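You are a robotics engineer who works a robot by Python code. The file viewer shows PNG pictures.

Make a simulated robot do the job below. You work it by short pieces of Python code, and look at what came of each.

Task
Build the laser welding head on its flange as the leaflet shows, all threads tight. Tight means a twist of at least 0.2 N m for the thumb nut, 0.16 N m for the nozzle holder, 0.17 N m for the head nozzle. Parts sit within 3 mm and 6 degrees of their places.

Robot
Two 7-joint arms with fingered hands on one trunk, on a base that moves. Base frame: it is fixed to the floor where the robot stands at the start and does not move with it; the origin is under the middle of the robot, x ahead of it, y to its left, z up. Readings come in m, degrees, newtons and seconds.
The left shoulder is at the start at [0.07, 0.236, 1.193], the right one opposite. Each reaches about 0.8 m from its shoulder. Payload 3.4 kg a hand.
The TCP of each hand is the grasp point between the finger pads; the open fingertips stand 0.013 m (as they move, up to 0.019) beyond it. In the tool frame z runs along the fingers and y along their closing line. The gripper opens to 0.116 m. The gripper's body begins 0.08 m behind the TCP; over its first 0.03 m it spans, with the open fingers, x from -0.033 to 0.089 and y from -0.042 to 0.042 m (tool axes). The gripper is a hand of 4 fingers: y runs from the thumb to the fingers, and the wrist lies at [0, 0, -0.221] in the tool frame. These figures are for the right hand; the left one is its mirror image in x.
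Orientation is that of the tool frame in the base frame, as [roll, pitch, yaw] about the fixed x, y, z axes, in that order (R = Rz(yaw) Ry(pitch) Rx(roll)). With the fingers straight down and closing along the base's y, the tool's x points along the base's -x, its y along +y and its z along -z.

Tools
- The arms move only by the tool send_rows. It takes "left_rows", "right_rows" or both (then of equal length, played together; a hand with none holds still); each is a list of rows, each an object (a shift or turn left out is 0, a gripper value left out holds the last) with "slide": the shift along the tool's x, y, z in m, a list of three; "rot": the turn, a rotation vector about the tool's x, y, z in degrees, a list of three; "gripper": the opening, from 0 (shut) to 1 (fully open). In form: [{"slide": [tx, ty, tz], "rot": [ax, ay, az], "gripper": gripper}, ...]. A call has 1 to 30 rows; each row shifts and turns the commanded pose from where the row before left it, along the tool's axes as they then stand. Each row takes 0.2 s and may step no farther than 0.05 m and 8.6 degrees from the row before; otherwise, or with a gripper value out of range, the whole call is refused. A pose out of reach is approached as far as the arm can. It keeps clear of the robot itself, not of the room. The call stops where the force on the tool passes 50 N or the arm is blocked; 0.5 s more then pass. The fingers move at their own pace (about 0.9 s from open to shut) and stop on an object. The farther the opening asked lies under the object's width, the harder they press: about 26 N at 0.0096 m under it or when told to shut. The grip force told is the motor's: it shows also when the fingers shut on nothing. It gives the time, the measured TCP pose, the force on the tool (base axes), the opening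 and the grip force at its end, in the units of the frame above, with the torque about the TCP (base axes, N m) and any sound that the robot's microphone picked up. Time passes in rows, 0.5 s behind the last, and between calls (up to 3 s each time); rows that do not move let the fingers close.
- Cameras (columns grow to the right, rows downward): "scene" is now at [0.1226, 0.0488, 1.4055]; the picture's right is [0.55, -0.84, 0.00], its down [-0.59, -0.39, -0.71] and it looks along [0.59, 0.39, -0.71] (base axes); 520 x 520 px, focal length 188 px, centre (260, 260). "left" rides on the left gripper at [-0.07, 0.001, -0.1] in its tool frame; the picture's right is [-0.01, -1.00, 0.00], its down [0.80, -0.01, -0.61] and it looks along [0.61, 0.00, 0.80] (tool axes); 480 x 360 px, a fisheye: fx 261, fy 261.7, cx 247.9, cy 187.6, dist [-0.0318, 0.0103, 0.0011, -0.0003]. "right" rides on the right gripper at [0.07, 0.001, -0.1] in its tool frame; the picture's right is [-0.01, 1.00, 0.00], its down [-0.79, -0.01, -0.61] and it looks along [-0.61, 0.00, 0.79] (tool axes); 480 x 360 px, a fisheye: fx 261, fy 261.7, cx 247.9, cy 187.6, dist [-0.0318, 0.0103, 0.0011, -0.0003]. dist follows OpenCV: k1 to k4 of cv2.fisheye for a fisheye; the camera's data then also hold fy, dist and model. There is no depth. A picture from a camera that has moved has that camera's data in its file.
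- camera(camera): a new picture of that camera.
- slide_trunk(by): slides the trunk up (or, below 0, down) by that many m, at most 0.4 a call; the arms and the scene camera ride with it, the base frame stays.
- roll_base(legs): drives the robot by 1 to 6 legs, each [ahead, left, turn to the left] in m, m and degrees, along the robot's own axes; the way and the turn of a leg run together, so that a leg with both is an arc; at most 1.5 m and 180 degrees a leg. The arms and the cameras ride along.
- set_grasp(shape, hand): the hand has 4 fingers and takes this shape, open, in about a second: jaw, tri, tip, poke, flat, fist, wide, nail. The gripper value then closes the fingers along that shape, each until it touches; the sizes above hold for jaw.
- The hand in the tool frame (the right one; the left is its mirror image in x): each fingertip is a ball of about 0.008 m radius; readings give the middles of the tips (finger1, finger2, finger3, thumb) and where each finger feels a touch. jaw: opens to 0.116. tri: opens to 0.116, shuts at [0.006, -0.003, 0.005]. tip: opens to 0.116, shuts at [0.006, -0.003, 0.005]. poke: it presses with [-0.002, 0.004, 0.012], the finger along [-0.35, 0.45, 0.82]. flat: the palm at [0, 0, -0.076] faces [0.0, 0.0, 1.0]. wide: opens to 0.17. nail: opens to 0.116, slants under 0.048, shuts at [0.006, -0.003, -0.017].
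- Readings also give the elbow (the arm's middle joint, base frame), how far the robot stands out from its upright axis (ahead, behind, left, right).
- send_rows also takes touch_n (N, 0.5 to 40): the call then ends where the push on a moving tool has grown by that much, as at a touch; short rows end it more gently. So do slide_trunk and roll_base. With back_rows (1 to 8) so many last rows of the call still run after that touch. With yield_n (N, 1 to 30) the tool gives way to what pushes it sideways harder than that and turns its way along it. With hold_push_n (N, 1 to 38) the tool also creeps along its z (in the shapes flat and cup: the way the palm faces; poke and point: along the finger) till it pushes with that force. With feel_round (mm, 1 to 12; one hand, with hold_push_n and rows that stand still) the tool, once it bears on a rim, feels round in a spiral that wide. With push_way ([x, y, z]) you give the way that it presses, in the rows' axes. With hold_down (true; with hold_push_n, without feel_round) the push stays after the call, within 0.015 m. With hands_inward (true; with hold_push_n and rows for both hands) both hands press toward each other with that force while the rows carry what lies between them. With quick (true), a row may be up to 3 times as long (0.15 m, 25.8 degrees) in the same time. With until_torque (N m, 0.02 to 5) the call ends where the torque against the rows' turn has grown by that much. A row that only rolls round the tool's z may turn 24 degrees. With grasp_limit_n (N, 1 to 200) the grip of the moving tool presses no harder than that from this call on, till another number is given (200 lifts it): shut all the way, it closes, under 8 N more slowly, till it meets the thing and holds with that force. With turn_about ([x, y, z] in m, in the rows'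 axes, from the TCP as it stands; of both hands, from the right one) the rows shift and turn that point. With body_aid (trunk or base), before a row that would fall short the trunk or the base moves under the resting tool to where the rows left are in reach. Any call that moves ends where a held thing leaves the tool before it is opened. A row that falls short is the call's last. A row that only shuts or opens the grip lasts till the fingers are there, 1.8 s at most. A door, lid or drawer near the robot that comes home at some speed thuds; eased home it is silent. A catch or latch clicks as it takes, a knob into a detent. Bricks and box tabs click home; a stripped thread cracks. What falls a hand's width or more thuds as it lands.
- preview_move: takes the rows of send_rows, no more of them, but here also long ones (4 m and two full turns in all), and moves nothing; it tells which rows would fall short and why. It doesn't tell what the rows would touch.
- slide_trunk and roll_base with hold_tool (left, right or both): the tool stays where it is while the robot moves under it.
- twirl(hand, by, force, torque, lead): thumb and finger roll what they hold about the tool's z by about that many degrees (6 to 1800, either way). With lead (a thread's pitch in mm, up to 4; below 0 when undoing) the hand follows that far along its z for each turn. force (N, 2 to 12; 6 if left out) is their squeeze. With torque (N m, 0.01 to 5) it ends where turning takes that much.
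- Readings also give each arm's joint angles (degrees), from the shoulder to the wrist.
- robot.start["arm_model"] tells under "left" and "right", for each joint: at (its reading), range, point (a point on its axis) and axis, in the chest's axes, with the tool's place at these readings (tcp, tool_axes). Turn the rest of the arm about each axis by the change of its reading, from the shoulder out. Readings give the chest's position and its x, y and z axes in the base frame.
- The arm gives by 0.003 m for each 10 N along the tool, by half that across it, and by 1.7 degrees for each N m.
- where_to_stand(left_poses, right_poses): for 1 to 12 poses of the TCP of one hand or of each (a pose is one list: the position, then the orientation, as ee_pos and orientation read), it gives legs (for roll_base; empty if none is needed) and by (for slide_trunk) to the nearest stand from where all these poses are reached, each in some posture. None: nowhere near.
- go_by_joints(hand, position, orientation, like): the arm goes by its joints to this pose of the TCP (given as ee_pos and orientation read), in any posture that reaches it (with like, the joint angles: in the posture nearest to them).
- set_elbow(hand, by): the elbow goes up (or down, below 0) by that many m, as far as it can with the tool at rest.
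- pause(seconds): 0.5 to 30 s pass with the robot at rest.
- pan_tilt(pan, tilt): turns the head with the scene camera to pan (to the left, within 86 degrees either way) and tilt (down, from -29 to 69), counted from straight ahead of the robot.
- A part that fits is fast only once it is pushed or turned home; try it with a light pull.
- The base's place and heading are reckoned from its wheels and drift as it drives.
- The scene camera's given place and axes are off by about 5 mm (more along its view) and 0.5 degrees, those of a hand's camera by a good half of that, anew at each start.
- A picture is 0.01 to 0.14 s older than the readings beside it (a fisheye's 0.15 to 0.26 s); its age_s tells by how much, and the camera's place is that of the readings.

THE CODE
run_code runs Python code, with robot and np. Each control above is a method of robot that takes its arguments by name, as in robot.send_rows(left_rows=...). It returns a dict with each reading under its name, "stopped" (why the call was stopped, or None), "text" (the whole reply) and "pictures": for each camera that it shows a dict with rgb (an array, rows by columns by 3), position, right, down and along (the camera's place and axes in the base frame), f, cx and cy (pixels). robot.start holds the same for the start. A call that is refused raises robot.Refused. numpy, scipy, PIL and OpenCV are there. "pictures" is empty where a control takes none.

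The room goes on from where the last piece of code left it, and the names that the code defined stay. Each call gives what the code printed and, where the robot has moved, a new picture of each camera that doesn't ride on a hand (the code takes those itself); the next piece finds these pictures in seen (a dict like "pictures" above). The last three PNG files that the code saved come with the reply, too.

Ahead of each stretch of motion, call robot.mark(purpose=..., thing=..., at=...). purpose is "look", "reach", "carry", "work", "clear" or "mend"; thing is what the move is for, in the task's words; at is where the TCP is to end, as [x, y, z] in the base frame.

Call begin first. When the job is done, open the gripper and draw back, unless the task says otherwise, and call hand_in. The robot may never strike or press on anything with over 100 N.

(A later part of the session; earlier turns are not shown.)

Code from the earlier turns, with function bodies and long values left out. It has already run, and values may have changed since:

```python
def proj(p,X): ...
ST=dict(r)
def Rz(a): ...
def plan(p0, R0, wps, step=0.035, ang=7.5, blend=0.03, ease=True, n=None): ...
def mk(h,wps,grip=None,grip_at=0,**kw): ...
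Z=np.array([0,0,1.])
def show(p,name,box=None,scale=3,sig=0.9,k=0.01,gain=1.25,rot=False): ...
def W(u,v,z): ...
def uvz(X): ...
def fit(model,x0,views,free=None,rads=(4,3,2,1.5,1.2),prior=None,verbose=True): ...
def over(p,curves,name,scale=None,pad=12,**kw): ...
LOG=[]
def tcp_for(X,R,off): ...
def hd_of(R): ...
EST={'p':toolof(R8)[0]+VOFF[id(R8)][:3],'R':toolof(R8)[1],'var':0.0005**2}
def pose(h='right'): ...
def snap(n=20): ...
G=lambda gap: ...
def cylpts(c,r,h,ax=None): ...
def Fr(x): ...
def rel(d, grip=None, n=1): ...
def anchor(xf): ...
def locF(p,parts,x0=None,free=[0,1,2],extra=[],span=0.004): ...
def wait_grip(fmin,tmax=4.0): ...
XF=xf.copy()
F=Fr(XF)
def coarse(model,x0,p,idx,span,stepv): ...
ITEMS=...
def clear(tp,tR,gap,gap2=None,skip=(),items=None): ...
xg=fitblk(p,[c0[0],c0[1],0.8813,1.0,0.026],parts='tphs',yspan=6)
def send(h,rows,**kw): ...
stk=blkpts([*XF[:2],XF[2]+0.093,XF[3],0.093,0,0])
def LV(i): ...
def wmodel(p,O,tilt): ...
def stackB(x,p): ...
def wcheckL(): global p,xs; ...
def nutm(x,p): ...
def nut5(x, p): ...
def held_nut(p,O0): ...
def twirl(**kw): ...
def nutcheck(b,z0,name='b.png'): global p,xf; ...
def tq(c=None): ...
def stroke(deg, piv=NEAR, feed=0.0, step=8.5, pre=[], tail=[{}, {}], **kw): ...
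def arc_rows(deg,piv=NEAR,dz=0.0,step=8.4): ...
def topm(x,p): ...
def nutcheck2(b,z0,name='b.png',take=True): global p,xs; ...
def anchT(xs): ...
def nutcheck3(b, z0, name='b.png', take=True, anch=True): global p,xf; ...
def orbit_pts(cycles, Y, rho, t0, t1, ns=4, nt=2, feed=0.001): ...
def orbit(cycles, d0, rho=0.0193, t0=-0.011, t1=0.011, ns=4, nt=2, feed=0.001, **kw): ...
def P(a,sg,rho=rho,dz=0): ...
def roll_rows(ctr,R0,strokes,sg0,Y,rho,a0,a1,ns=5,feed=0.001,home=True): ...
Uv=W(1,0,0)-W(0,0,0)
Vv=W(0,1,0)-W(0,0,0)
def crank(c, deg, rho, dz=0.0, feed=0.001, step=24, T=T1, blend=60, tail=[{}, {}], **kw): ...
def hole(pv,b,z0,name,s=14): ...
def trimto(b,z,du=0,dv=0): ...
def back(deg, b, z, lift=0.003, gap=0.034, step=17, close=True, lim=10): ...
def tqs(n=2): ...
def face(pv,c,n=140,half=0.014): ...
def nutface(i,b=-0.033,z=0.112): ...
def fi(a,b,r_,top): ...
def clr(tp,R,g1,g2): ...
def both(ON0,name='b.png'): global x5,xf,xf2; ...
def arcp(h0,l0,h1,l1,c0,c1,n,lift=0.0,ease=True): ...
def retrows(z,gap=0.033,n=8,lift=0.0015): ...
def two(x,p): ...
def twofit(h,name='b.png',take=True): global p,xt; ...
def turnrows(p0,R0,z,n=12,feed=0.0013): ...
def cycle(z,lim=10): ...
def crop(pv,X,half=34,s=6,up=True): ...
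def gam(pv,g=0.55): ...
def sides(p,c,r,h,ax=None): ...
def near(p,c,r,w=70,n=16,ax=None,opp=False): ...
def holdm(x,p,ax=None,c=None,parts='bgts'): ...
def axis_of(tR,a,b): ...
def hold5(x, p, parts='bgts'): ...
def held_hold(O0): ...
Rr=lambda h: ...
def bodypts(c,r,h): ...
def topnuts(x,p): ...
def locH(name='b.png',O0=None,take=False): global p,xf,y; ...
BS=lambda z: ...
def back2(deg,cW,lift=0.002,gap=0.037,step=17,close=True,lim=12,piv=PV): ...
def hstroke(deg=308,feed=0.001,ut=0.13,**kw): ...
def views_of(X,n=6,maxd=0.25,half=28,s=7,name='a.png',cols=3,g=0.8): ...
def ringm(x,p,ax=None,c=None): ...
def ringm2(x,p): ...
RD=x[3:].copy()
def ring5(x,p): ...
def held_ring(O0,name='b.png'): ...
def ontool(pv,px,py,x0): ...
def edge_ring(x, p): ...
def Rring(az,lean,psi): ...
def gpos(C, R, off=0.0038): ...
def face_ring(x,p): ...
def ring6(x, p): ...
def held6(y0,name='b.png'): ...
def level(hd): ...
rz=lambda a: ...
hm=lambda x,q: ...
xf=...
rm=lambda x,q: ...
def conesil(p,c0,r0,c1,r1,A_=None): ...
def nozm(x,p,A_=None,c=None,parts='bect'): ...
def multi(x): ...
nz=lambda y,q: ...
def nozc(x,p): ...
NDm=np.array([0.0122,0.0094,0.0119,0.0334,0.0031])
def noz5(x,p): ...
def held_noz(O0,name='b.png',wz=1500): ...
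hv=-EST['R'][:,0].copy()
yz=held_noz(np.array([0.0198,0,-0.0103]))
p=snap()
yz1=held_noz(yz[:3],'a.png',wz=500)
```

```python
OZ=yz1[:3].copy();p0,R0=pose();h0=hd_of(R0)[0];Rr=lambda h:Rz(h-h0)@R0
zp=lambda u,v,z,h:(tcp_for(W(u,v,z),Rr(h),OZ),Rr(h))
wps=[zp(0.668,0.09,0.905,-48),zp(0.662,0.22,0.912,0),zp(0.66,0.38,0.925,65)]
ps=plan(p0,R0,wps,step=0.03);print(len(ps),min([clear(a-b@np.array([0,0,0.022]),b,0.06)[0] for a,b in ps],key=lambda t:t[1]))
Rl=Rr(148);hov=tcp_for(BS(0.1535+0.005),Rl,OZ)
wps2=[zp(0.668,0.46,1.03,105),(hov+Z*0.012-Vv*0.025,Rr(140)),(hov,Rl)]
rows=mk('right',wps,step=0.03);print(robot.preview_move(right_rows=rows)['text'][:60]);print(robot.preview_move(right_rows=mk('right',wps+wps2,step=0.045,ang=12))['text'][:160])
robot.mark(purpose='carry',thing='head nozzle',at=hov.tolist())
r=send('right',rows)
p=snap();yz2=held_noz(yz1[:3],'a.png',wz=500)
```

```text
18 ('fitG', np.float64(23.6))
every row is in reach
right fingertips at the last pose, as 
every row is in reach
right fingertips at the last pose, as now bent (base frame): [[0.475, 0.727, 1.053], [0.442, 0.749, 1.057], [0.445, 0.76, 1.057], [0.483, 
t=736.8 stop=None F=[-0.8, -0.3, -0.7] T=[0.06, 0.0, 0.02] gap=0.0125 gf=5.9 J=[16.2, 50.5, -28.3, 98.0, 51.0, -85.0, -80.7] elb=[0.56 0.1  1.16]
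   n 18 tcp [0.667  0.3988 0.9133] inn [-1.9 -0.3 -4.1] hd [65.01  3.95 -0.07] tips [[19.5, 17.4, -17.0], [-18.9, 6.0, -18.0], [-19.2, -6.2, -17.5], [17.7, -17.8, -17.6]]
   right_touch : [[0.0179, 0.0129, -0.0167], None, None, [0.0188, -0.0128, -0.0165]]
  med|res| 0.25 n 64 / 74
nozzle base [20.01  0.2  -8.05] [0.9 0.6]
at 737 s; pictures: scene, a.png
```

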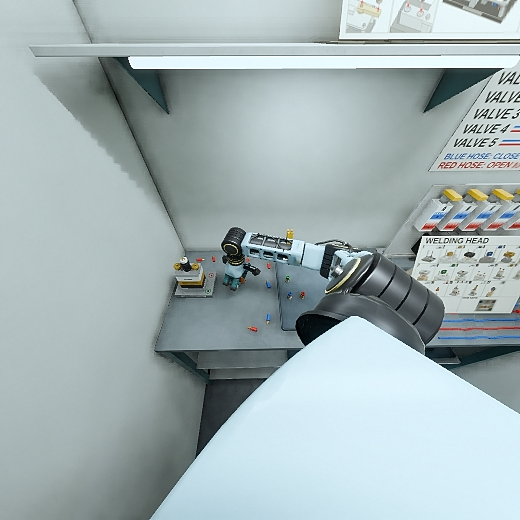

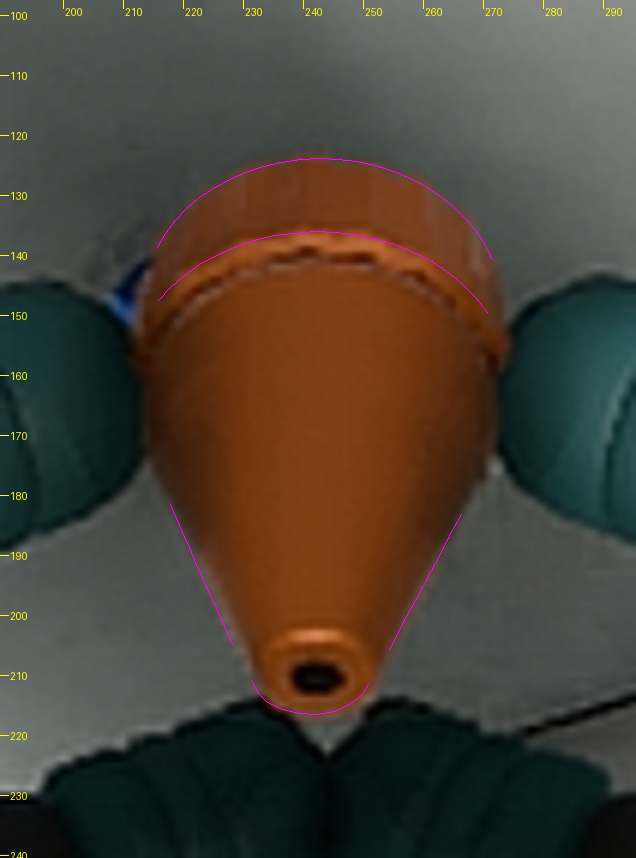

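```python
OZ=np.array([0.0202,0.0002,-0.0088]);p0,R0=pose();h0=hd_of(R0)[0];Rr=lambda h:Rz(h-h0)@R0
Rl=Rr(148);hov=tcp_for(BS(0.1535+0.005),Rl,OZ)
wps2=[zp(0.666,0.45,1.03,100),(hov+Z*0.012-Vv*0.03,Rr(138)),(hov,Rl)]
ps=plan(p0,R0,wps2,step=0.028);print(len(ps),min([clear(a-b@np.array([0,0,0.022]),b,0.06,items={'n':ITEMS['nutR']})[0] for a,b in ps],key=lambda t:t[1]),[((uvz(a+b@OZ)-uvz(BS(0)))*1e3).round().tolist() for a,b in ps[-7:]])
r=send('right',mk('right',wps2,step=0.028)+[{},{}])
p=snap();yz3=held_noz(yz2[:3],'b.png',wz=500);show(p,'a.png',scale=2.5)
```

```text
13 ('wallL', np.float64(12.1)) [[-5.0, -98.0, 149.0], [-4.0, -81.0, 154.0], [-3.0, -63.0, 160.0], [-3.0, -45.0, 166.0], [-2.0, -25.0, 166.0], [-0.0, -8.0, 161.0], [-0.0, 0.0, 158.0]]
t=739.9 stop=None F=[0.3, 0.1, -0.7] T=[0.02, -0.01, -0.01] gap=0.0125 gf=6.2 J=[61.4, 24.8, -49.0, 64.5, 57.6, -100.0, -160.5] elb=[0.57 0.29 1.23]
   n 15 tcp [0.6556 0.5872 1.0431] inn [-0.3  0.4  1.6] hd [ 1.4799e+02  3.8500e+00 -6.0000e-02] tips [[19.5, 17.4, -17.0], [-18.9, 6.0, -18.0], [-19.2, -6.2, -17.5], [17.7, -17.8, -17.6]]
   left_mean force : [-0.1, -0.25, -0.17]
   right_mean force : [0.52, 0.85, -1.6]
   right_touch : [[0.0182, 0.0118, -0.0171], None, None, [0.0194, -0.0118, -0.0172]]
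  med|res| 0.2 n 72 / 74
nozzle base [ 1.974e+01 -1.000e-02 -7.330e+00] [ 1.1 -0.4]
at 740 s; pictures: scene, b.png, a.png
```

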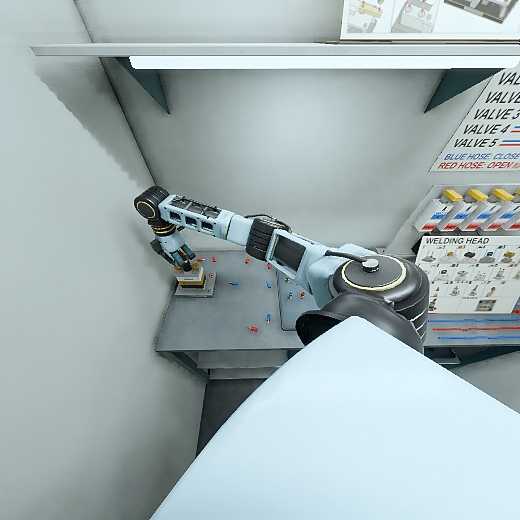

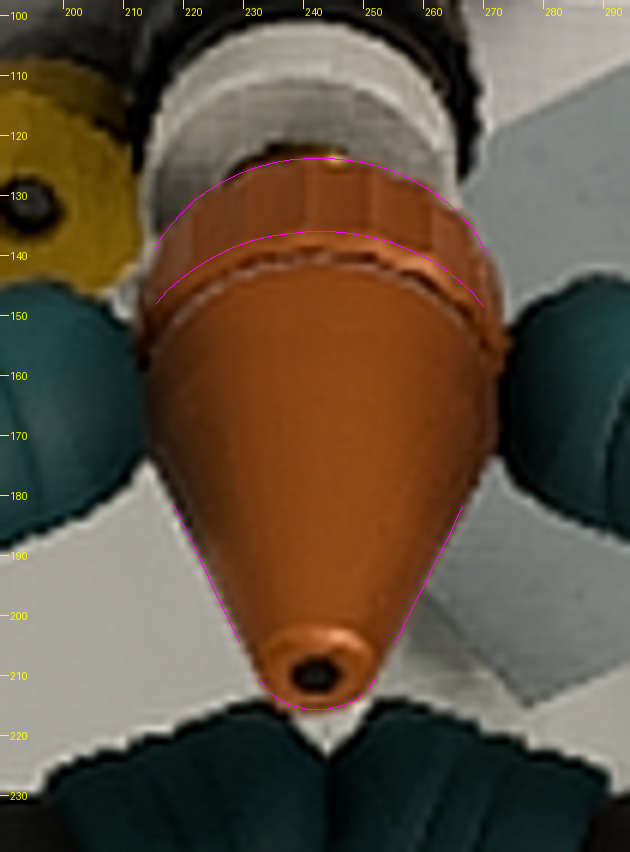

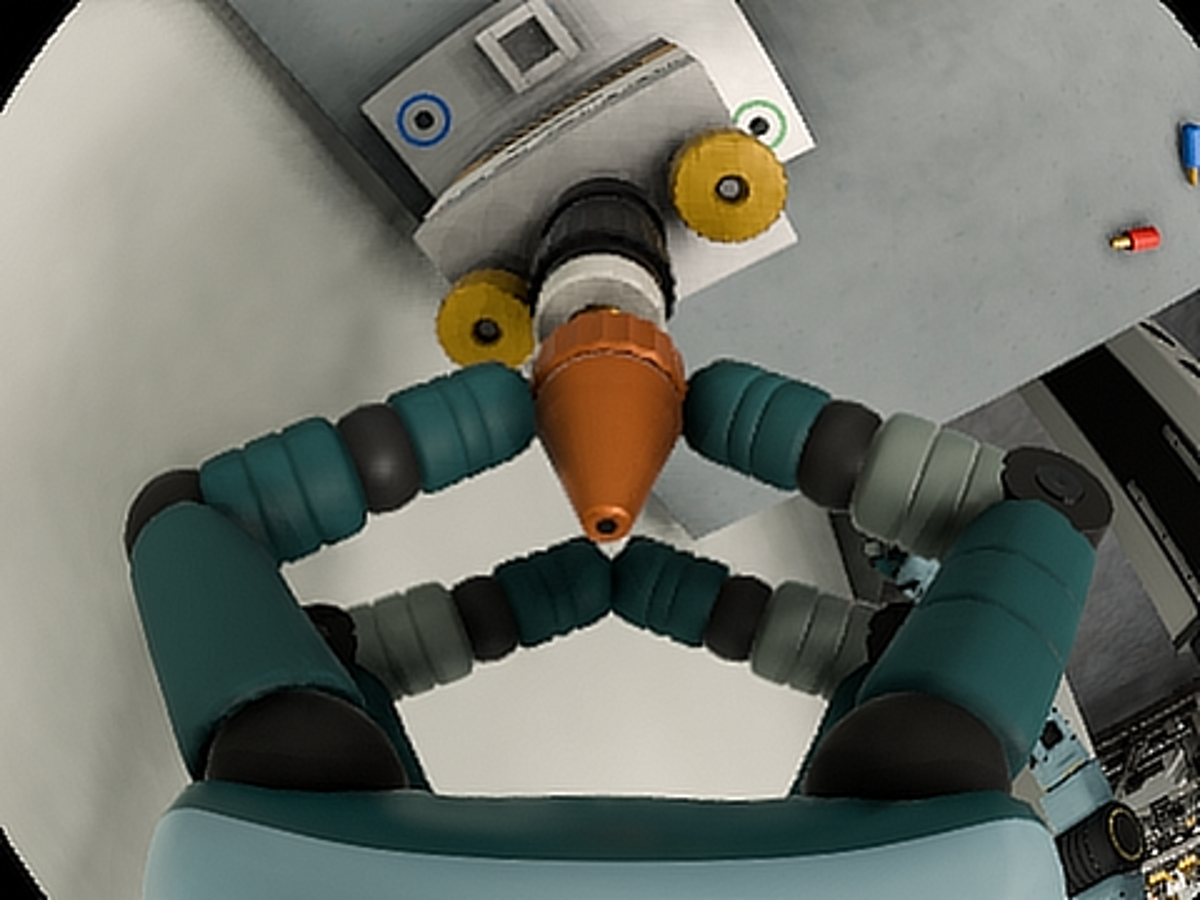

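```python
def locZ(O0,name='b.png',take=False,wz=800):
    global p,xf,xg,yz
    if take:p=snap()
    cn=p['tp']+p['tR']@O0
    ex=[cylpts(BS(0.146),0.0155,0.055),cylpts(cn+Z*0.034,0.0135,0.035),cylpts(F(0,-0.033,0.112),0.0135,0.018),cylpts(F(0,0.033,0.112),0.0135,0.018)]
    xf=locF(p,['plate','ports','sock'],extra=[stk]+ex,span=0.003)
    p.pop('mask',None);b0=uvz(Fr(xf)(-0.0003,-0.0005,0))
    rm=lambda x,q:near(q,W(*x[:3])+Z*0.1377,RD[0],70,24)+near(q,W(*x[:3])+Z*0.0935,0.014,55,20)
    xg=fit(rm,b0,[p],free=[0,1],rads=(2,1.5,1.2))
    yz=held_noz(O0,name,wz=wz);cn=uvz(p['tp']+p['tR']@yz[:3])
    print('flange',((xf-XF)*1e3).round(2),'ring-flange',((xg-b0)*1e3).round(2),'nozzle base rel flange axis',((cn-b0)*1e3).round(2),'rel ring',((cn-xg)*1e3).round(2))
    over(p,noz5(yz,p)+rm(xg,p),name,pad=12);return cn-b0,cn-xg
a1,a2=locZ(np.array([0.0202,0,-0.0086]),wz=1500)
```

```text
med|res| 0.17 n 111 / 212
  med|res| 0.23 n 39 / 44
  med|res| 0.21 n 72 / 74
nozzle base [ 1.974e+01 -1.000e-02 -7.320e+00] [ 1.2 -0.4]
flange [ 0.57  2.54 -0.02  0.  ] ring-flange [ 0.7  -0.99  0.  ] nozzle base rel flange axis [ -1.13  -1.82 158.02] rel ring [ -1.83  -0.83 158.02]
at 740 s; pictures: b.png
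```

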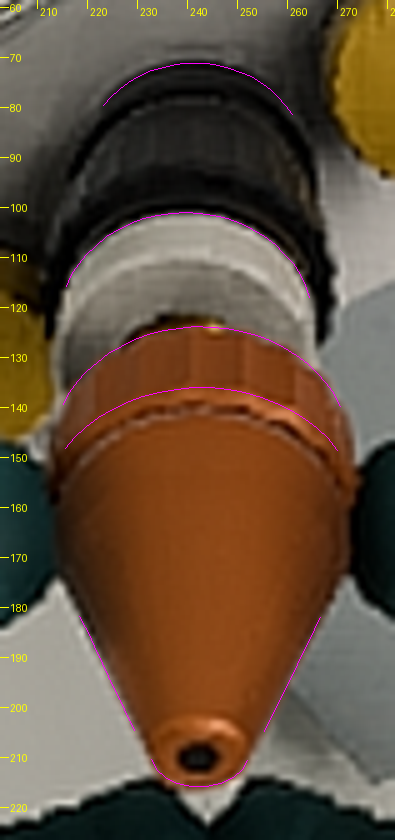

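```python
anchor(xf);OZ=np.array([0.0202,0,-0.0085])
d=W(0.00098,0.00157,-0.002)-W(0,0,0)
r=send('right',rel(d)+[{}]+rel(-Z*0.005,n=4)+rel(-Z*0.006,n=4),touch_n=2.5)
a1,a2=locZ(OZ,take=True,wz=3000)
```

```text
anchor shift mm [-0.57 -2.54  0.02]
t=742.3 stop=stopped in row 9 (right hand): the force on the tool changed by as much as was asked; the commanded pose now lies on the row's line, as far along as the tool got F=[-2.1, -2.0, -2.8] T=[0.04, 0.05, -0.06] gap=0.0124 gf=5.8 J=[61.0, 24.2, -49.3, 63.1, 57.1, -98.7, -160.9] elb=[0.58 0.29 1.22]
   n 10 tcp [0.6558 0.588  1.0346] inn [-0.1  1.7  4.5] hd [ 1.4784e+02  3.6900e+00 -1.0000e-01] tips [[19.5, 17.4, -17.0], [-18.9, 6.0, -18.0], [-19.2, -6.2, -17.5], [17.7, -17.8, -17.6]]
   right_touch : [[0.019, 0.0137, -0.0173], None, None, [0.0193, -0.0108, -0.0169]]
   stopped in row 9 (right hand) : the force on the tool changed by as much as was asked; the commanded pose now lies on the row's line, as far along as the tool got
  med|res| 0.15 n 113 / 212
  med|res| 0.12 n 28 / 44
  med|res| 0.26 n 64 / 74
nozzle base [22.19  0.51 -6.6 ] [ 2.9 -0.6]
flange [ 0.72 -0.13 -0.22  0.  ] ring-flange [ 0.33 -0.02  0.  ] nozzle base rel flange axis [  0.72  -0.16 148.91] rel ring [ 3.9000e-01 -1.4000e-01  1.4891e+02]
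at 742 s; pictures: scene, b.png
```

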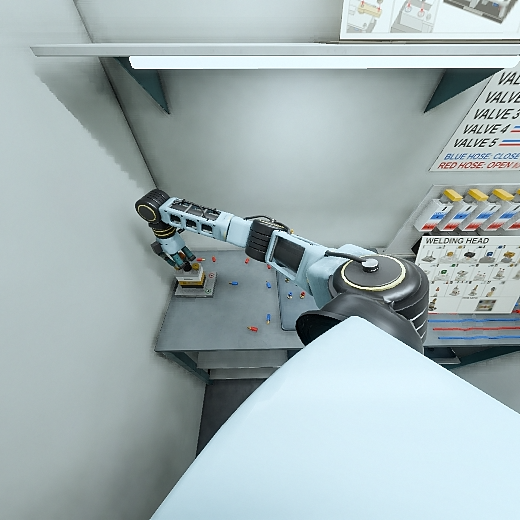

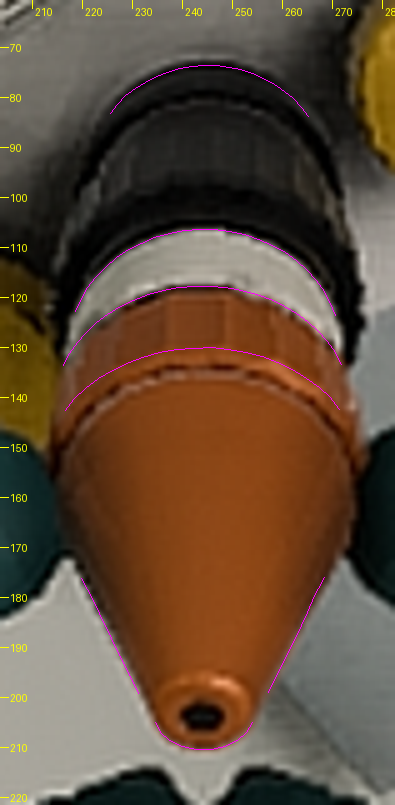

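```python
anchor(xf);NP=np.array([0.0191,0.0002,-0.0175])
p0,R0=pose();d=BS(0.1548)+Uv*0.0002-(p0+R0@NP);print(uvz(d)*1e3)
robot.mark(purpose='work',thing='head nozzle',at=(p0+d).tolist())
r=send('right',[{'gripper':G(0.033)}]+rel(d)+[{},{}])
a1,a2=locZ(np.array([0.0195,0,-0.0118]),take=True,wz=1500)
```

```text
anchor shift mm [-0.72  0.13  0.22]
[ 1.33806031 -1.35653276 -5.19258452]
t=743.9 stop=None F=[0.8, 0.6, -0.1] T=[-0.03, 0.0, 0.01] gap=0.0329 gf=0.0 J=[60.7, 24.3, -49.4, 62.8, 57.1, -98.1, -161.8] elb=[0.57 0.29 1.22]
   n 4 tcp [0.6565 0.5868 1.0296] inn [1.2 0.3 0.2] hd [ 1.4829e+02  3.6800e+00 -1.0000e-02] tips [[19.7, 24.9, -17.2], [-19.0, 23.7, -16.9], [-19.5, -23.9, -17.4], [18.1, -24.3, -16.8]]
   left_mean force : [-0.21, 0.14, -0.52]
   right_mean force : [-0.05, 0.28, -0.09]
  med|res| 0.14 n 115 / 212
  med|res| 0.1 n 26 / 44
  med|res| 0.2 n 69 / 74
nozzle base [ 20.71   0.6  -10.38] [ 4.3 -0.9]
flange [ 0.34 -0.8  -1.16  0.  ] ring-flange [0.14 0.28 0.  ] nozzle base rel flange axis [8.0000e-01 3.0000e-02 1.4876e+02] rel ring [  0.67  -0.24 148.76]
at 744 s; pictures: scene, b.png
```

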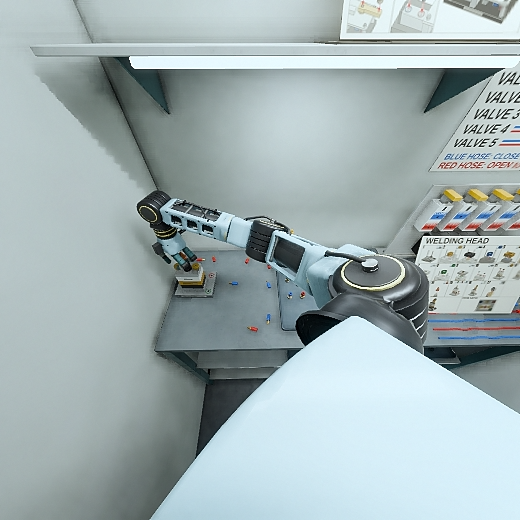

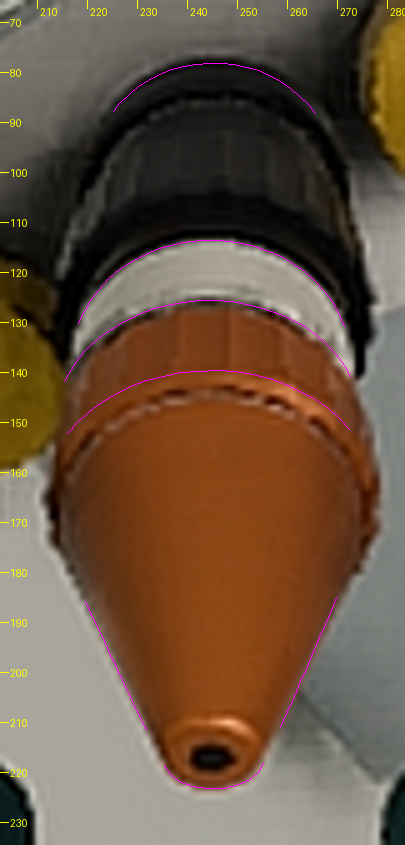

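```python
def nozv(x,p):
    c=W(x[0],x[1],x[2]);rb,hb_,rc,ht,rt=NDm
    return near(p,c+Z*0.0003,rb,65,24)+near(p,c+Z*hb_,rb,55,20)+conesil(p,c+Z*(hb_+0.0005),rc,c+Z*ht,rt)+near(p,c+Z*(ht-0.0003),rt,80,10,opp=True)
def nozfit(z0,name='b.png'):
    p.pop('mask',None)
    x=coarse(nozv,xg+np.array([0,0,z0]),p,[2],[0.004],[0.0002]);x1=fit(nozv,x,[p],free=[2],rads=(2,1.5,1.2))
    x2=fit(nozv,x1,[p],free=[0,1,2],rads=(2,1.5,1.2));print('on axis z',round((x1[2]-xg[2])*1e3,2),'free',((x2-xg)*1e3).round(2))
    over(p,nozv(x1,p)+near(p,W(*xg)+Z*0.1377,RD[0],70)+near(p,W(*xg)+Z*0.1449,RD[0],70),name,pad=12);return x1[2]-xg[2]
nozfit(0.148)
```

```text
med|res| 0.35 n 53 / 74
  med|res| 0.19 n 57 / 74
on axis z 149.57 free [-2.7000e-01 -7.0000e-02  1.4934e+02]
at 744 s; pictures: b.png
```

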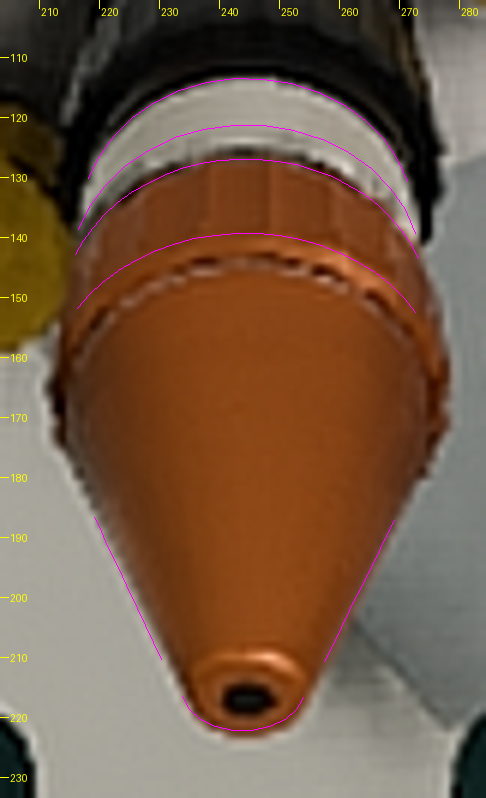

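```python
def axtrim(z,f=1.0):
    # xg: the ring's axis as seen in the last picture
    d=W(*xg)+Z*z-(EST['p']+EST['R']@NP);print('trim',(uvz(d)*1e3).round(2));return d*f
d=axtrim(0.1552);EST['p']=EST['p']+(W(*XF[:3])-W(*xf[:3]));xg=xg+(XF[:3]-xf[:3]);AXc=xg.copy()
r=send('right',rel(d)+[{'gripper':0.0},{},{}],grasp_limit_n=9)
wait_grip(7.5,2)
r=stroke(300,piv=NP,feed=0.001,step=12,until_torque=0.13,quick=True)
a1,a2=locZ(np.array([0.0195,0,-0.0118]),take=True,wz=1500);nozfit(0.1485)
```

```text
trim [ 0.1  -0.7  -0.78]
t=746.1 stop=None F=[-0.1, 1.7, 0.2] T=[0.0, 0.01, 0.0] gap=0.0128 gf=8.2 J=[60.5, 24.5, -49.4, 63.0, 57.1, -98.1, -161.8] elb=[0.57 0.29 1.22]
   n 4 tcp [0.6564 0.5868 1.0299] inn [ 1.5 -0.5 -1.4] hd [1.4829e+02 3.7200e+00 1.0000e-02] tips [[18.9, 17.6, -17.8], [-18.7, 5.7, -19.1], [-18.9, -5.8, -19.4], [17.9, -17.2, -18.3]]
   left_mean force : [-0.1, -0.01, 0.09]
   right_mean force : [0.27, 0.51, 0.33]
   right_touch : [[0.0194, 0.0127, -0.0185], None, None, [0.0177, -0.0124, -0.0182]]
  grip 8.2 gap 0.0128 t 0.0 tips [[18.9, 17.6, -17.8], [-18.7, 5.7, -19.1], [-18.9, -5.8, -19.4], [17.9, -17.2, -18.3]] touch [[0.0194, 0.0127, -0.0185], None, None, [0.0177, -0.0124, -0.0182]] F [-0.1, 1.7, 0.2]
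t=751.7 turned 300.1 stop=None [] F=[-0.3  0.6 -0.1] T=[-0.06, 0.01, 0.04] Tnut=0.026 gf=9.2 J=[47.1, 1.6, -4.9, 65.1, 6.9, -115.2, 116.8] inn=[ 1.6  0.3 -0.4]
   tips [[19.3, 16.5, -17.8], [-18.7, 5.7, -19.1], [-18.9, -5.8, -19.4], [18.0, -18.7, -17.1]] touch [[0.0182, 0.012, -0.0177], None, None, [0.0182, -0.0118, -0.0168]] {}
  med|res| 0.21 n 92 / 212
  med|res| 0.21 n 12 / 44
  med|res| 0.09 n 43 / 74
nozzle base [ 20.43  -0.06 -13.27] [-3.3 -0.3]
flange [-0.65  0.09  0.84  0.  ] ring-flange [ 0.92 -0.22  0.  ] nozzle base rel flange axis [  1.71   0.88 149.1 ] rel ring [  0.79   1.1  149.1 ]
  med|res| 0.29 n 37 / 74
  med|res| 0.13 n 32 / 74
on axis z 146.05 free [  0.21   0.47 146.83]
at 752 s; pictures: scene, b.png
```

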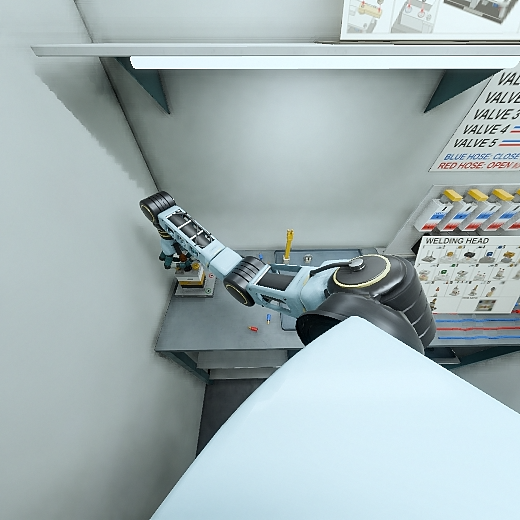

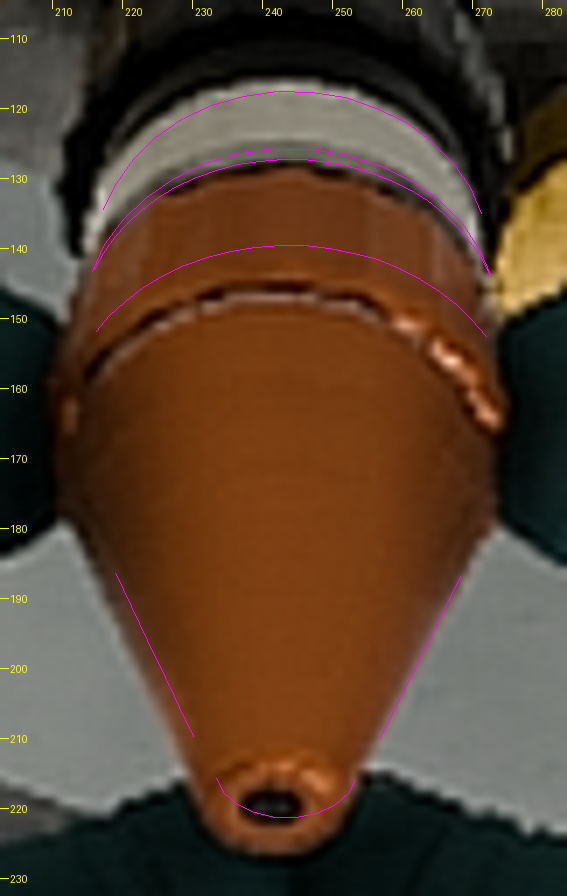

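```python
def gap_px():
    # rows of the ring's lower edge and the nozzle's lower edge on the picture's middle line
    c=proj(p,W(*AXc)[None]+Z*0.142)[0];x0=int(round(c[0]));col=p['f32'][100:140,x0-3:x0+4].mean(1)
    lum=col.mean(1);g=np.diff(lum);i=np.argmax(g[:25]);bl=col[:,2];g2=np.diff(bl);j=i+3+np.argmin(g2[i+3:i+18])
    sub=lambda g,k:k+0.5*(g[k-1]-g[k+1])/(g[k-1]-2*g[k]+g[k+1])
    return round(float(sub(g2,j)-sub(g,i)),2)
print(gap_px())
zZ=0.1548
def zcycle():
    global zZ
    zZ-=0.0007
    r=back2(300,W(*AXc)+Z*zZ,lift=0.001,gap=0.033,lim=9,piv=NP)
    if r['stopped'] or r['short']: return r
    wait_grip(7.5,2)
    locZ(np.array([0.0195,0,-0.0118]),take=True,wz=1500);print('gap px',gap_px())
    e=W(*xg)-(EST['p']+EST['R']@NP);e[2]=0;print('off',(uvz(e)*1e3).round(2))
    EST['p']=EST['p']+(W(*AXc)-W(*xg));d=e*0.6;pre=rel(d);EST['p']=EST['p']+d
    return stroke(300,piv=NP,feed=0.001,step=12,pre=pre,until_torque=0.12,quick=True)
r=zcycle()
p=snap();print('gap px',gap_px());show(p,'a.png',box=(190,90,300,230),scale=6)
```

```text
11.25
t=758.0 stop=None F=[0.1, 0.0, 0.2] T=[0.03, 0.04, -0.02] gap=0.0143 gf=8.7 J=[61.3, 25.3, -50.9, 63.4, 58.6, -97.7, -161.3] elb=[0.58 0.29 1.22]
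   n 23 tcp [0.6568 0.5865 1.0294] inn [ 1.8 -1.4  1.6] hd [1.4829e+02 3.7500e+00 1.0000e-02] tips [[19.4, 18.4, -18.4], [-19.2, 7.2, -18.5], [-18.3, -6.0, -18.6], [18.8, -19.2, -18.1]]
   left_mean force : [-0.01, 0.01, 0.09]
   right_mean force : [-0.01, -0.02, -0.14]
   right_touch : [[0.0178, 0.011, -0.0181], None, None, [0.0196, -0.0122, -0.018]]
  grip 8.7 gap 0.0143 t 0.0 tips [[19.4, 18.4, -18.4], [-19.2, 7.2, -18.5], [-18.3, -6.0, -18.6], [18.8, -19.2, -18.1]] touch [[0.0178, 0.011, -0.0181], None, None, [0.0196, -0.0122, -0.018]] F [0.1, 0.0, 0.2]
  med|res| 0.16 n 115 / 212
  med|res| 0.14 n 30 / 44
  med|res| 0.16 n 63 / 74
nozzle base [19.11 -0.11 -9.92] [ 3.7 -0. ]
flange [-0.48  0.45 -1.56  0.  ] ring-flange [0.32 0.46 0.  ] nozzle base rel flange axis [ 8.6000e-01 -4.0000e-02  1.4852e+02] rel ring [  0.55  -0.5  148.52]
gap px 11.44
off [-0.8   1.02  0.  ]
t=764.0 turned 300.0 stop=None [] F=[1.  0.4 0. ] T=[0.02, 0.04, 0.04] Tnut=0.042 gf=8.7 J=[47.4, 2.3, -6.0, 65.1, 8.4, -115.4, 117.6] inn=[1.7 0.5 1. ]
   tips [[19.4, 16.5, -18.1], [-18.8, 5.9, -18.6], [-19.4, -5.6, -19.0], [19.7, -17.3, -16.3]] touch [[0.0183, 0.0121, -0.0189], None, None, [0.0196, -0.0125, -0.0172]] {}
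gap px 11.65
at 764 s; pictures: scene, b.png, a.png
```

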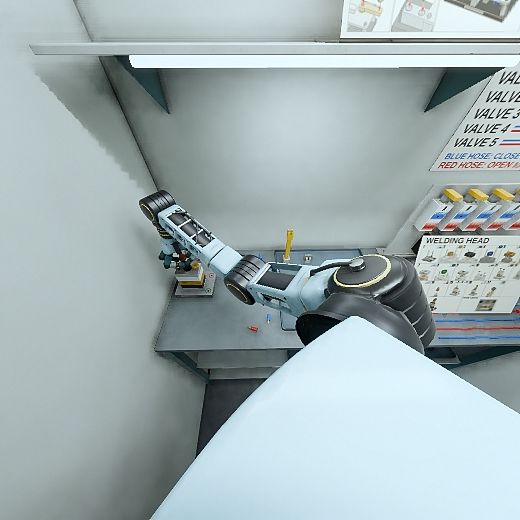

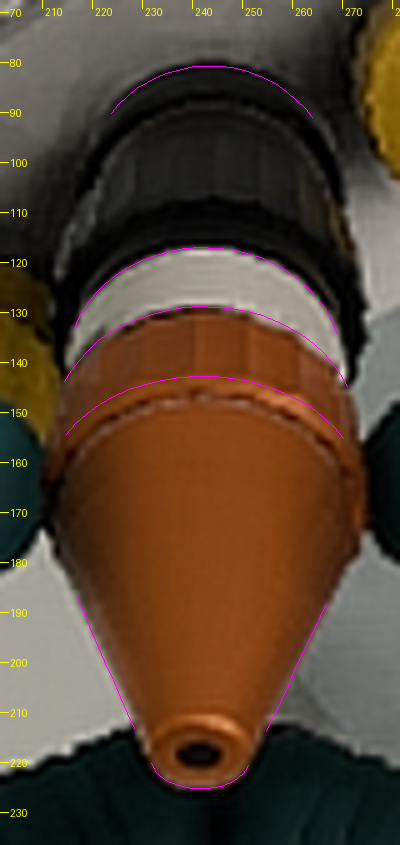

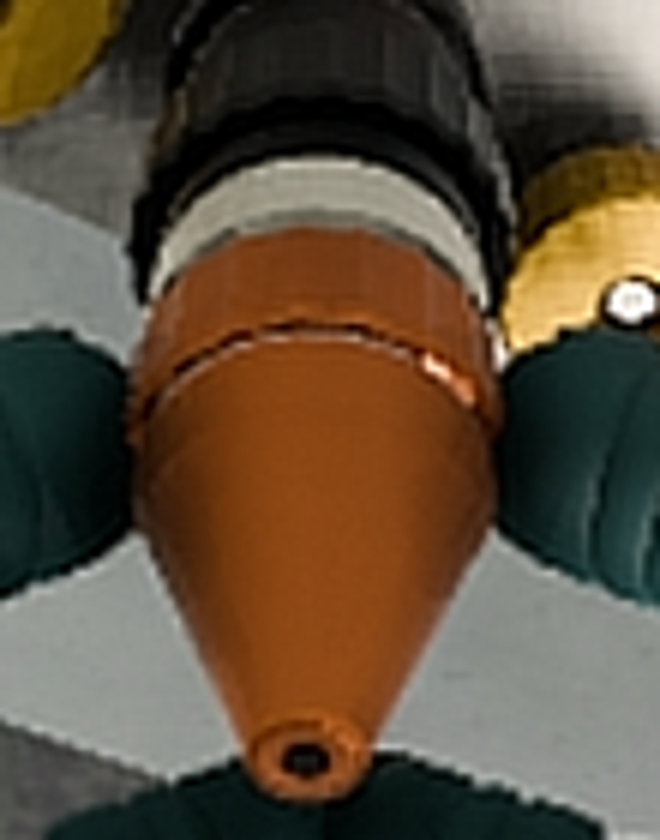

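```python
import inspect
p=snap()
print(gap_px())
c=proj(p,W(*AXc)[None]+Z*0.15)[0];print(c)
show(p,'a.png',(int(c[0])-60,int(c[1])-50,int(c[0])+60,int(c[1])+60),8)
show(p,'c.png',(0,0,480,360),2)
print(ST['text'])
```

```text
11.65
[241.90069377 156.52645228]
time: 764.0
left_ee_pos: [-0.1345, 0.5432, 0.5579]
left_orientation: [-180.0, 20.0, -113.1]
left_force: [0.2, -0.6, -0.4]
left_mean force: [0.03, -0.31, 0.31]
left_wrist_torque: [-0.01, 0.04, -0.02]
left_finger_gap: 0.0162
left_gripper_force: 0.0
left_shape: jaw
left_fingertips: [[-0.0189, 0.0169, 0.005], [0.0193, 0.0162, 0.0055], [0.0203, -0.0168, 0.0049], [-0.0192, -0.0169, 0.0045]]
left_joint angles: [-19.1, 5.6, -7.2, 39.3, -139.2, -0.4, -121.6]
left_elbow: [-0.1908, 0.4022, 1.0591]
right_ee_pos: [0.4694, 0.7302, 1.0311]
right_orientation: [-180.0, 3.9, 44.8]
right_force: [-0.1, 1.1, 0.1]
right_mean force: [0.88, 0.69, 0.05]
right_wrist_torque: [0.02, 0.04, 0.04]
right_finger_gap: 0.0126
right_gripper_force: 8.7
right_shape: nail
right_fingertips: [[0.0194, 0.0165, -0.0181], [-0.0188, 0.0059, -0.0186], [-0.0194, -0.0056, -0.019], [0.0197, -0.0173, -0.0163]]
right_touch: [[0.0183, 0.0121, -0.0189], -, -, [0.0196, -0.0125, -0.0172]]
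right_joint angles: [47.4, 2.3, -6.0, 65.1, 8.4, -115.4, 117.6]
right_elbow: [0.3825, 0.4649, 1.1636]
right joints allow a turn about the tool's z of: [70.0, -310.0]
trunk travel left (down, up): [-0.836, 0.104]
robot x, y, heading: [0.0421, 0.2892, 66.8]
stands out: [0.67, 0.263, 0.318, 0.296]
chest position: [0.0446, 0.294, 1.3283]
chest axes: [[0.3937, 0.9192, -0.002], [-0.9192, 0.3937, 0.0001], [0.0009, 0.0018, 1.0]]
head pan, tilt: [-50.0, 50.0]
at 764 s; pictures: a.png, c.png
```

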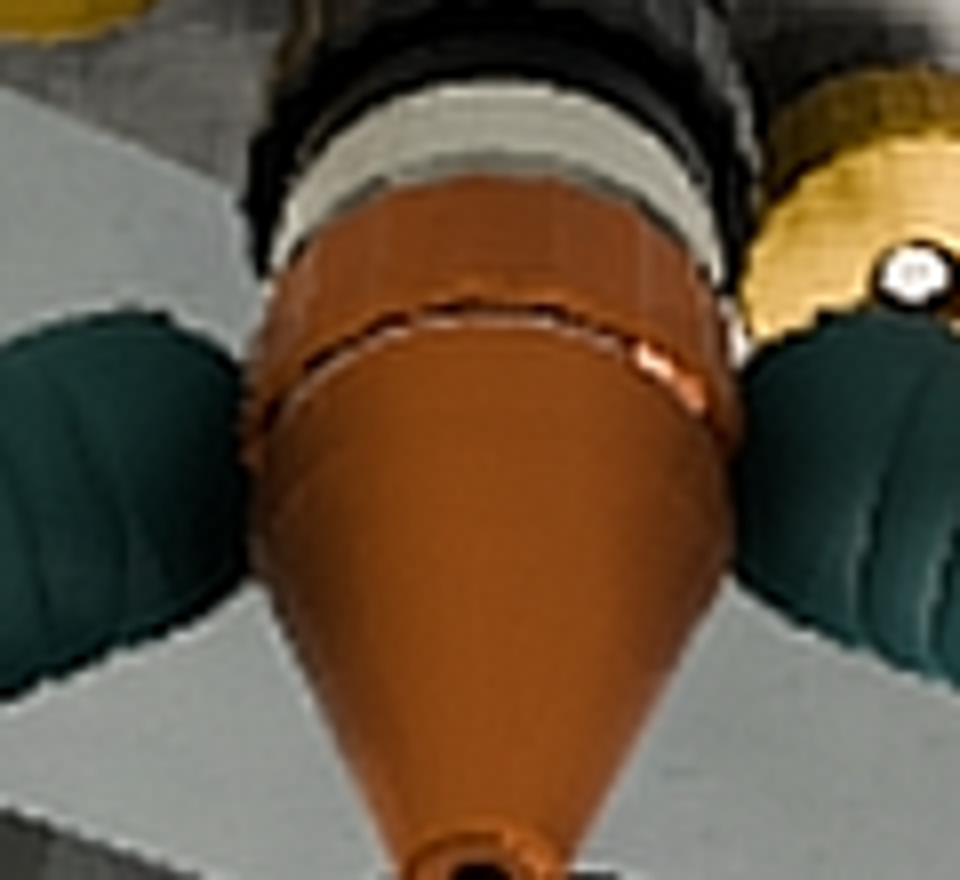

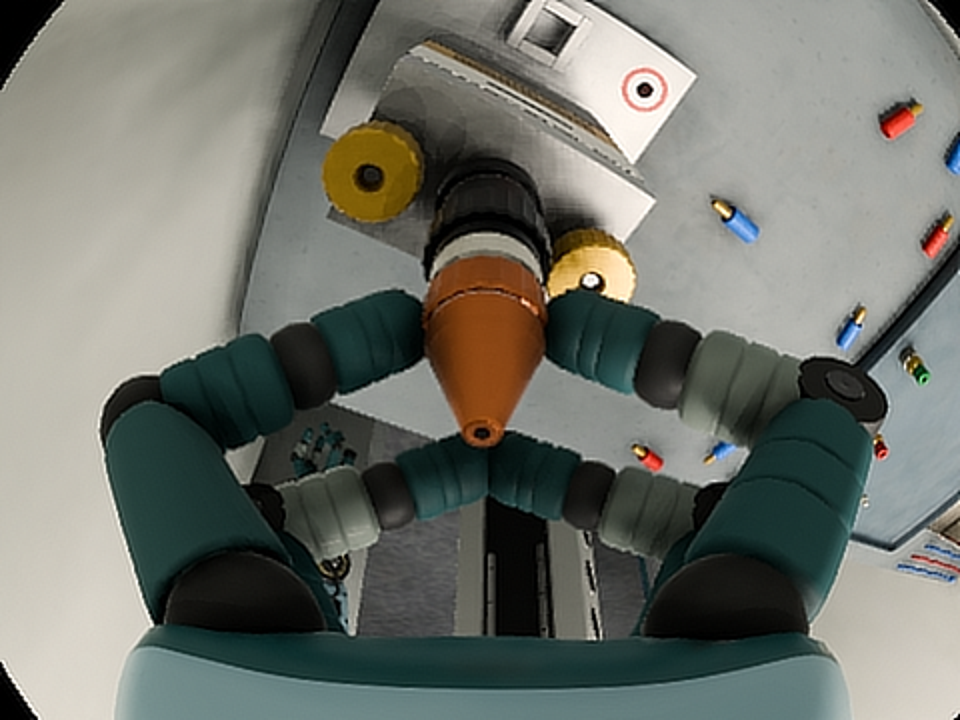

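```python
print(len(LOG))
from PIL import Image
tiles=[]
for i in range(len(LOG)-8,len(LOG)):
    q=LV(i)
    try:
        hd=hd_of(q['tR'])
    except Exception as e: hd=None
    print(i,np.round(uvz(q['tp']),4),hd)
    im=Image.fromarray(np.asarray(q['rgb']).astype(np.uint8)).crop((202,105,282,165)).resize((480,360),Image.BICUBIC)
    tiles.append(np.array(im))
Image.fromarray(np.vstack([np.hstack(tiles[:2]),np.hstack(tiles[2:4]),np.hstack(tiles[4:6]),np.hstack(tiles[6:])])).save('a.png')
```

```text
207
199 [0.667  0.3988 0.9133] (np.float64(65.0092151933266), np.float64(3.9507427595875058), np.float64(-0.07044366576710075))
200 [0.6556 0.5872 1.0431] (np.float64(147.9933187648754), np.float64(3.848544924247305), np.float64(-0.06334777607469386))
201 [0.6558 0.588  1.0346] (np.float64(147.8377943354291), np.float64(3.6913577293741087), np.float64(-0.0978260558141166))
202 [0.6565 0.5868 1.0296] (np.float64(148.28972264214948), np.float64(3.679336274124069), np.float64(-0.013598874022947537))
203 [0.6556 0.5667 1.0291] (np.float64(-151.7130259688356), np.float64(3.7178636656906368), np.float64(0.01335950427928696))
204 [0.6568 0.5865 1.0294] (np.float64(148.28691487008072), np.float64(3.7462202391129114), np.float64(0.00800867341980598))
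205 [0.6558 0.5663 1.0301] (np.float64(-151.71308512991928), np.float64(3.7462202391129114), np.float64(0.00800867341980598))
206 [0.6558 0.5663 1.0301] (np.float64(-151.71308512991928), np.float64(3.7462202391129114), np.float64(0.00800867341980598))
at 764 s; pictures: a.png
```

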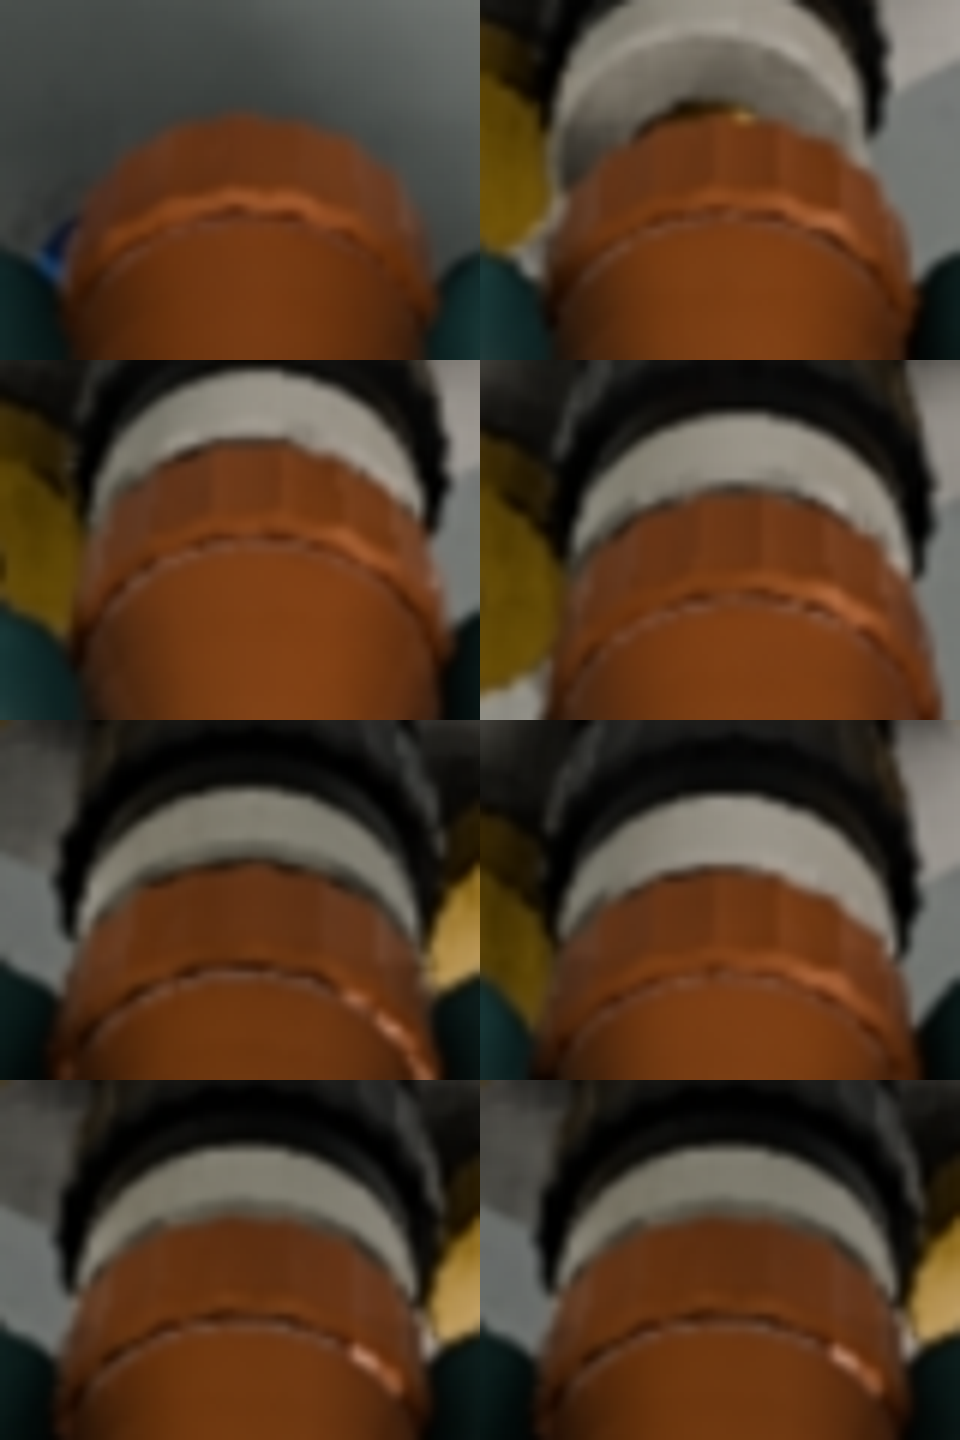

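```python
robot.mark(purpose='work',thing='head nozzle',at=(W(*AXc)+Z*0.171).tolist())
r=zcycle()
p=snap();print(gap_px())
show(p,'a.png',(182,96,302,206),7)
```

```text
t=770.3 stop=None F=[0.0, 1.0, 0.5] T=[-0.02, 0.04, 0.03] gap=0.0126 gf=8.9 J=[61.5, 25.0, -51.5, 62.8, 58.7, -97.3, -161.2] elb=[0.57 0.29 1.22]
   n 23 tcp [0.6566 0.5873 1.0285] inn [0.9 1.3 0.7] hd [ 1.4831e+02  3.6900e+00 -3.0000e-02] tips [[18.6, 20.3, -18.3], [-19.3, 6.7, -18.1], [-19.4, -6.9, -18.2], [19.5, -17.5, -17.7]]
   left_mean force : [-0.13, -0.16, -0.08]
   right_mean force : [0.08, 0.3, 0.14]
   right_touch : [[0.0179, 0.0131, -0.0175], None, None, [0.0192, -0.0107, -0.0179]]
  grip 8.9 gap 0.0126 t 0.0 tips [[18.6, 20.3, -18.3], [-19.3, 6.7, -18.1], [-19.4, -6.9, -18.2], [19.5, -17.5, -17.7]] touch [[0.0179, 0.0131, -0.0175], None, None, [0.0192, -0.0107, -0.0179]] F [0.0, 1.0, 0.5]
  med|res| 0.15 n 115 / 212
  med|res| 0.22 n 33 / 44
  med|res| 0.22 n 67 / 74
nozzle base [ 20.1    1.33 -11.14] [2.  0.1]
flange [-0.26 -0.17 -0.65  0.  ] ring-flange [0.47 0.04 0.  ] nozzle base rel flange axis [  0.62  -0.37 147.89] rel ring [  0.16  -0.41 147.89]
gap px 11.65
off [-0.25 -0.86  0.  ]
t=776.2 turned 299.8 stop=None [] F=[-0.3  0.9  0.1] T=[-0.03, -0.02, 0.01] Tnut=-0.008 gf=8.5 J=[47.1, 2.3, -6.1, 65.0, 8.5, -114.9, 117.6] inn=[0.6 1.9 0.4]
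   tips [[18.8, 18.8, -17.3], [-18.8, 6.0, -18.8], [-18.8, -5.7, -19.2], [19.5, -17.5, -17.7]] touch [[0.018, 0.0138, -0.018], None, None, [0.0193, -0.0105, -0.0185]] {}
10.54
at 776 s; pictures: scene, b.png, a.png
```

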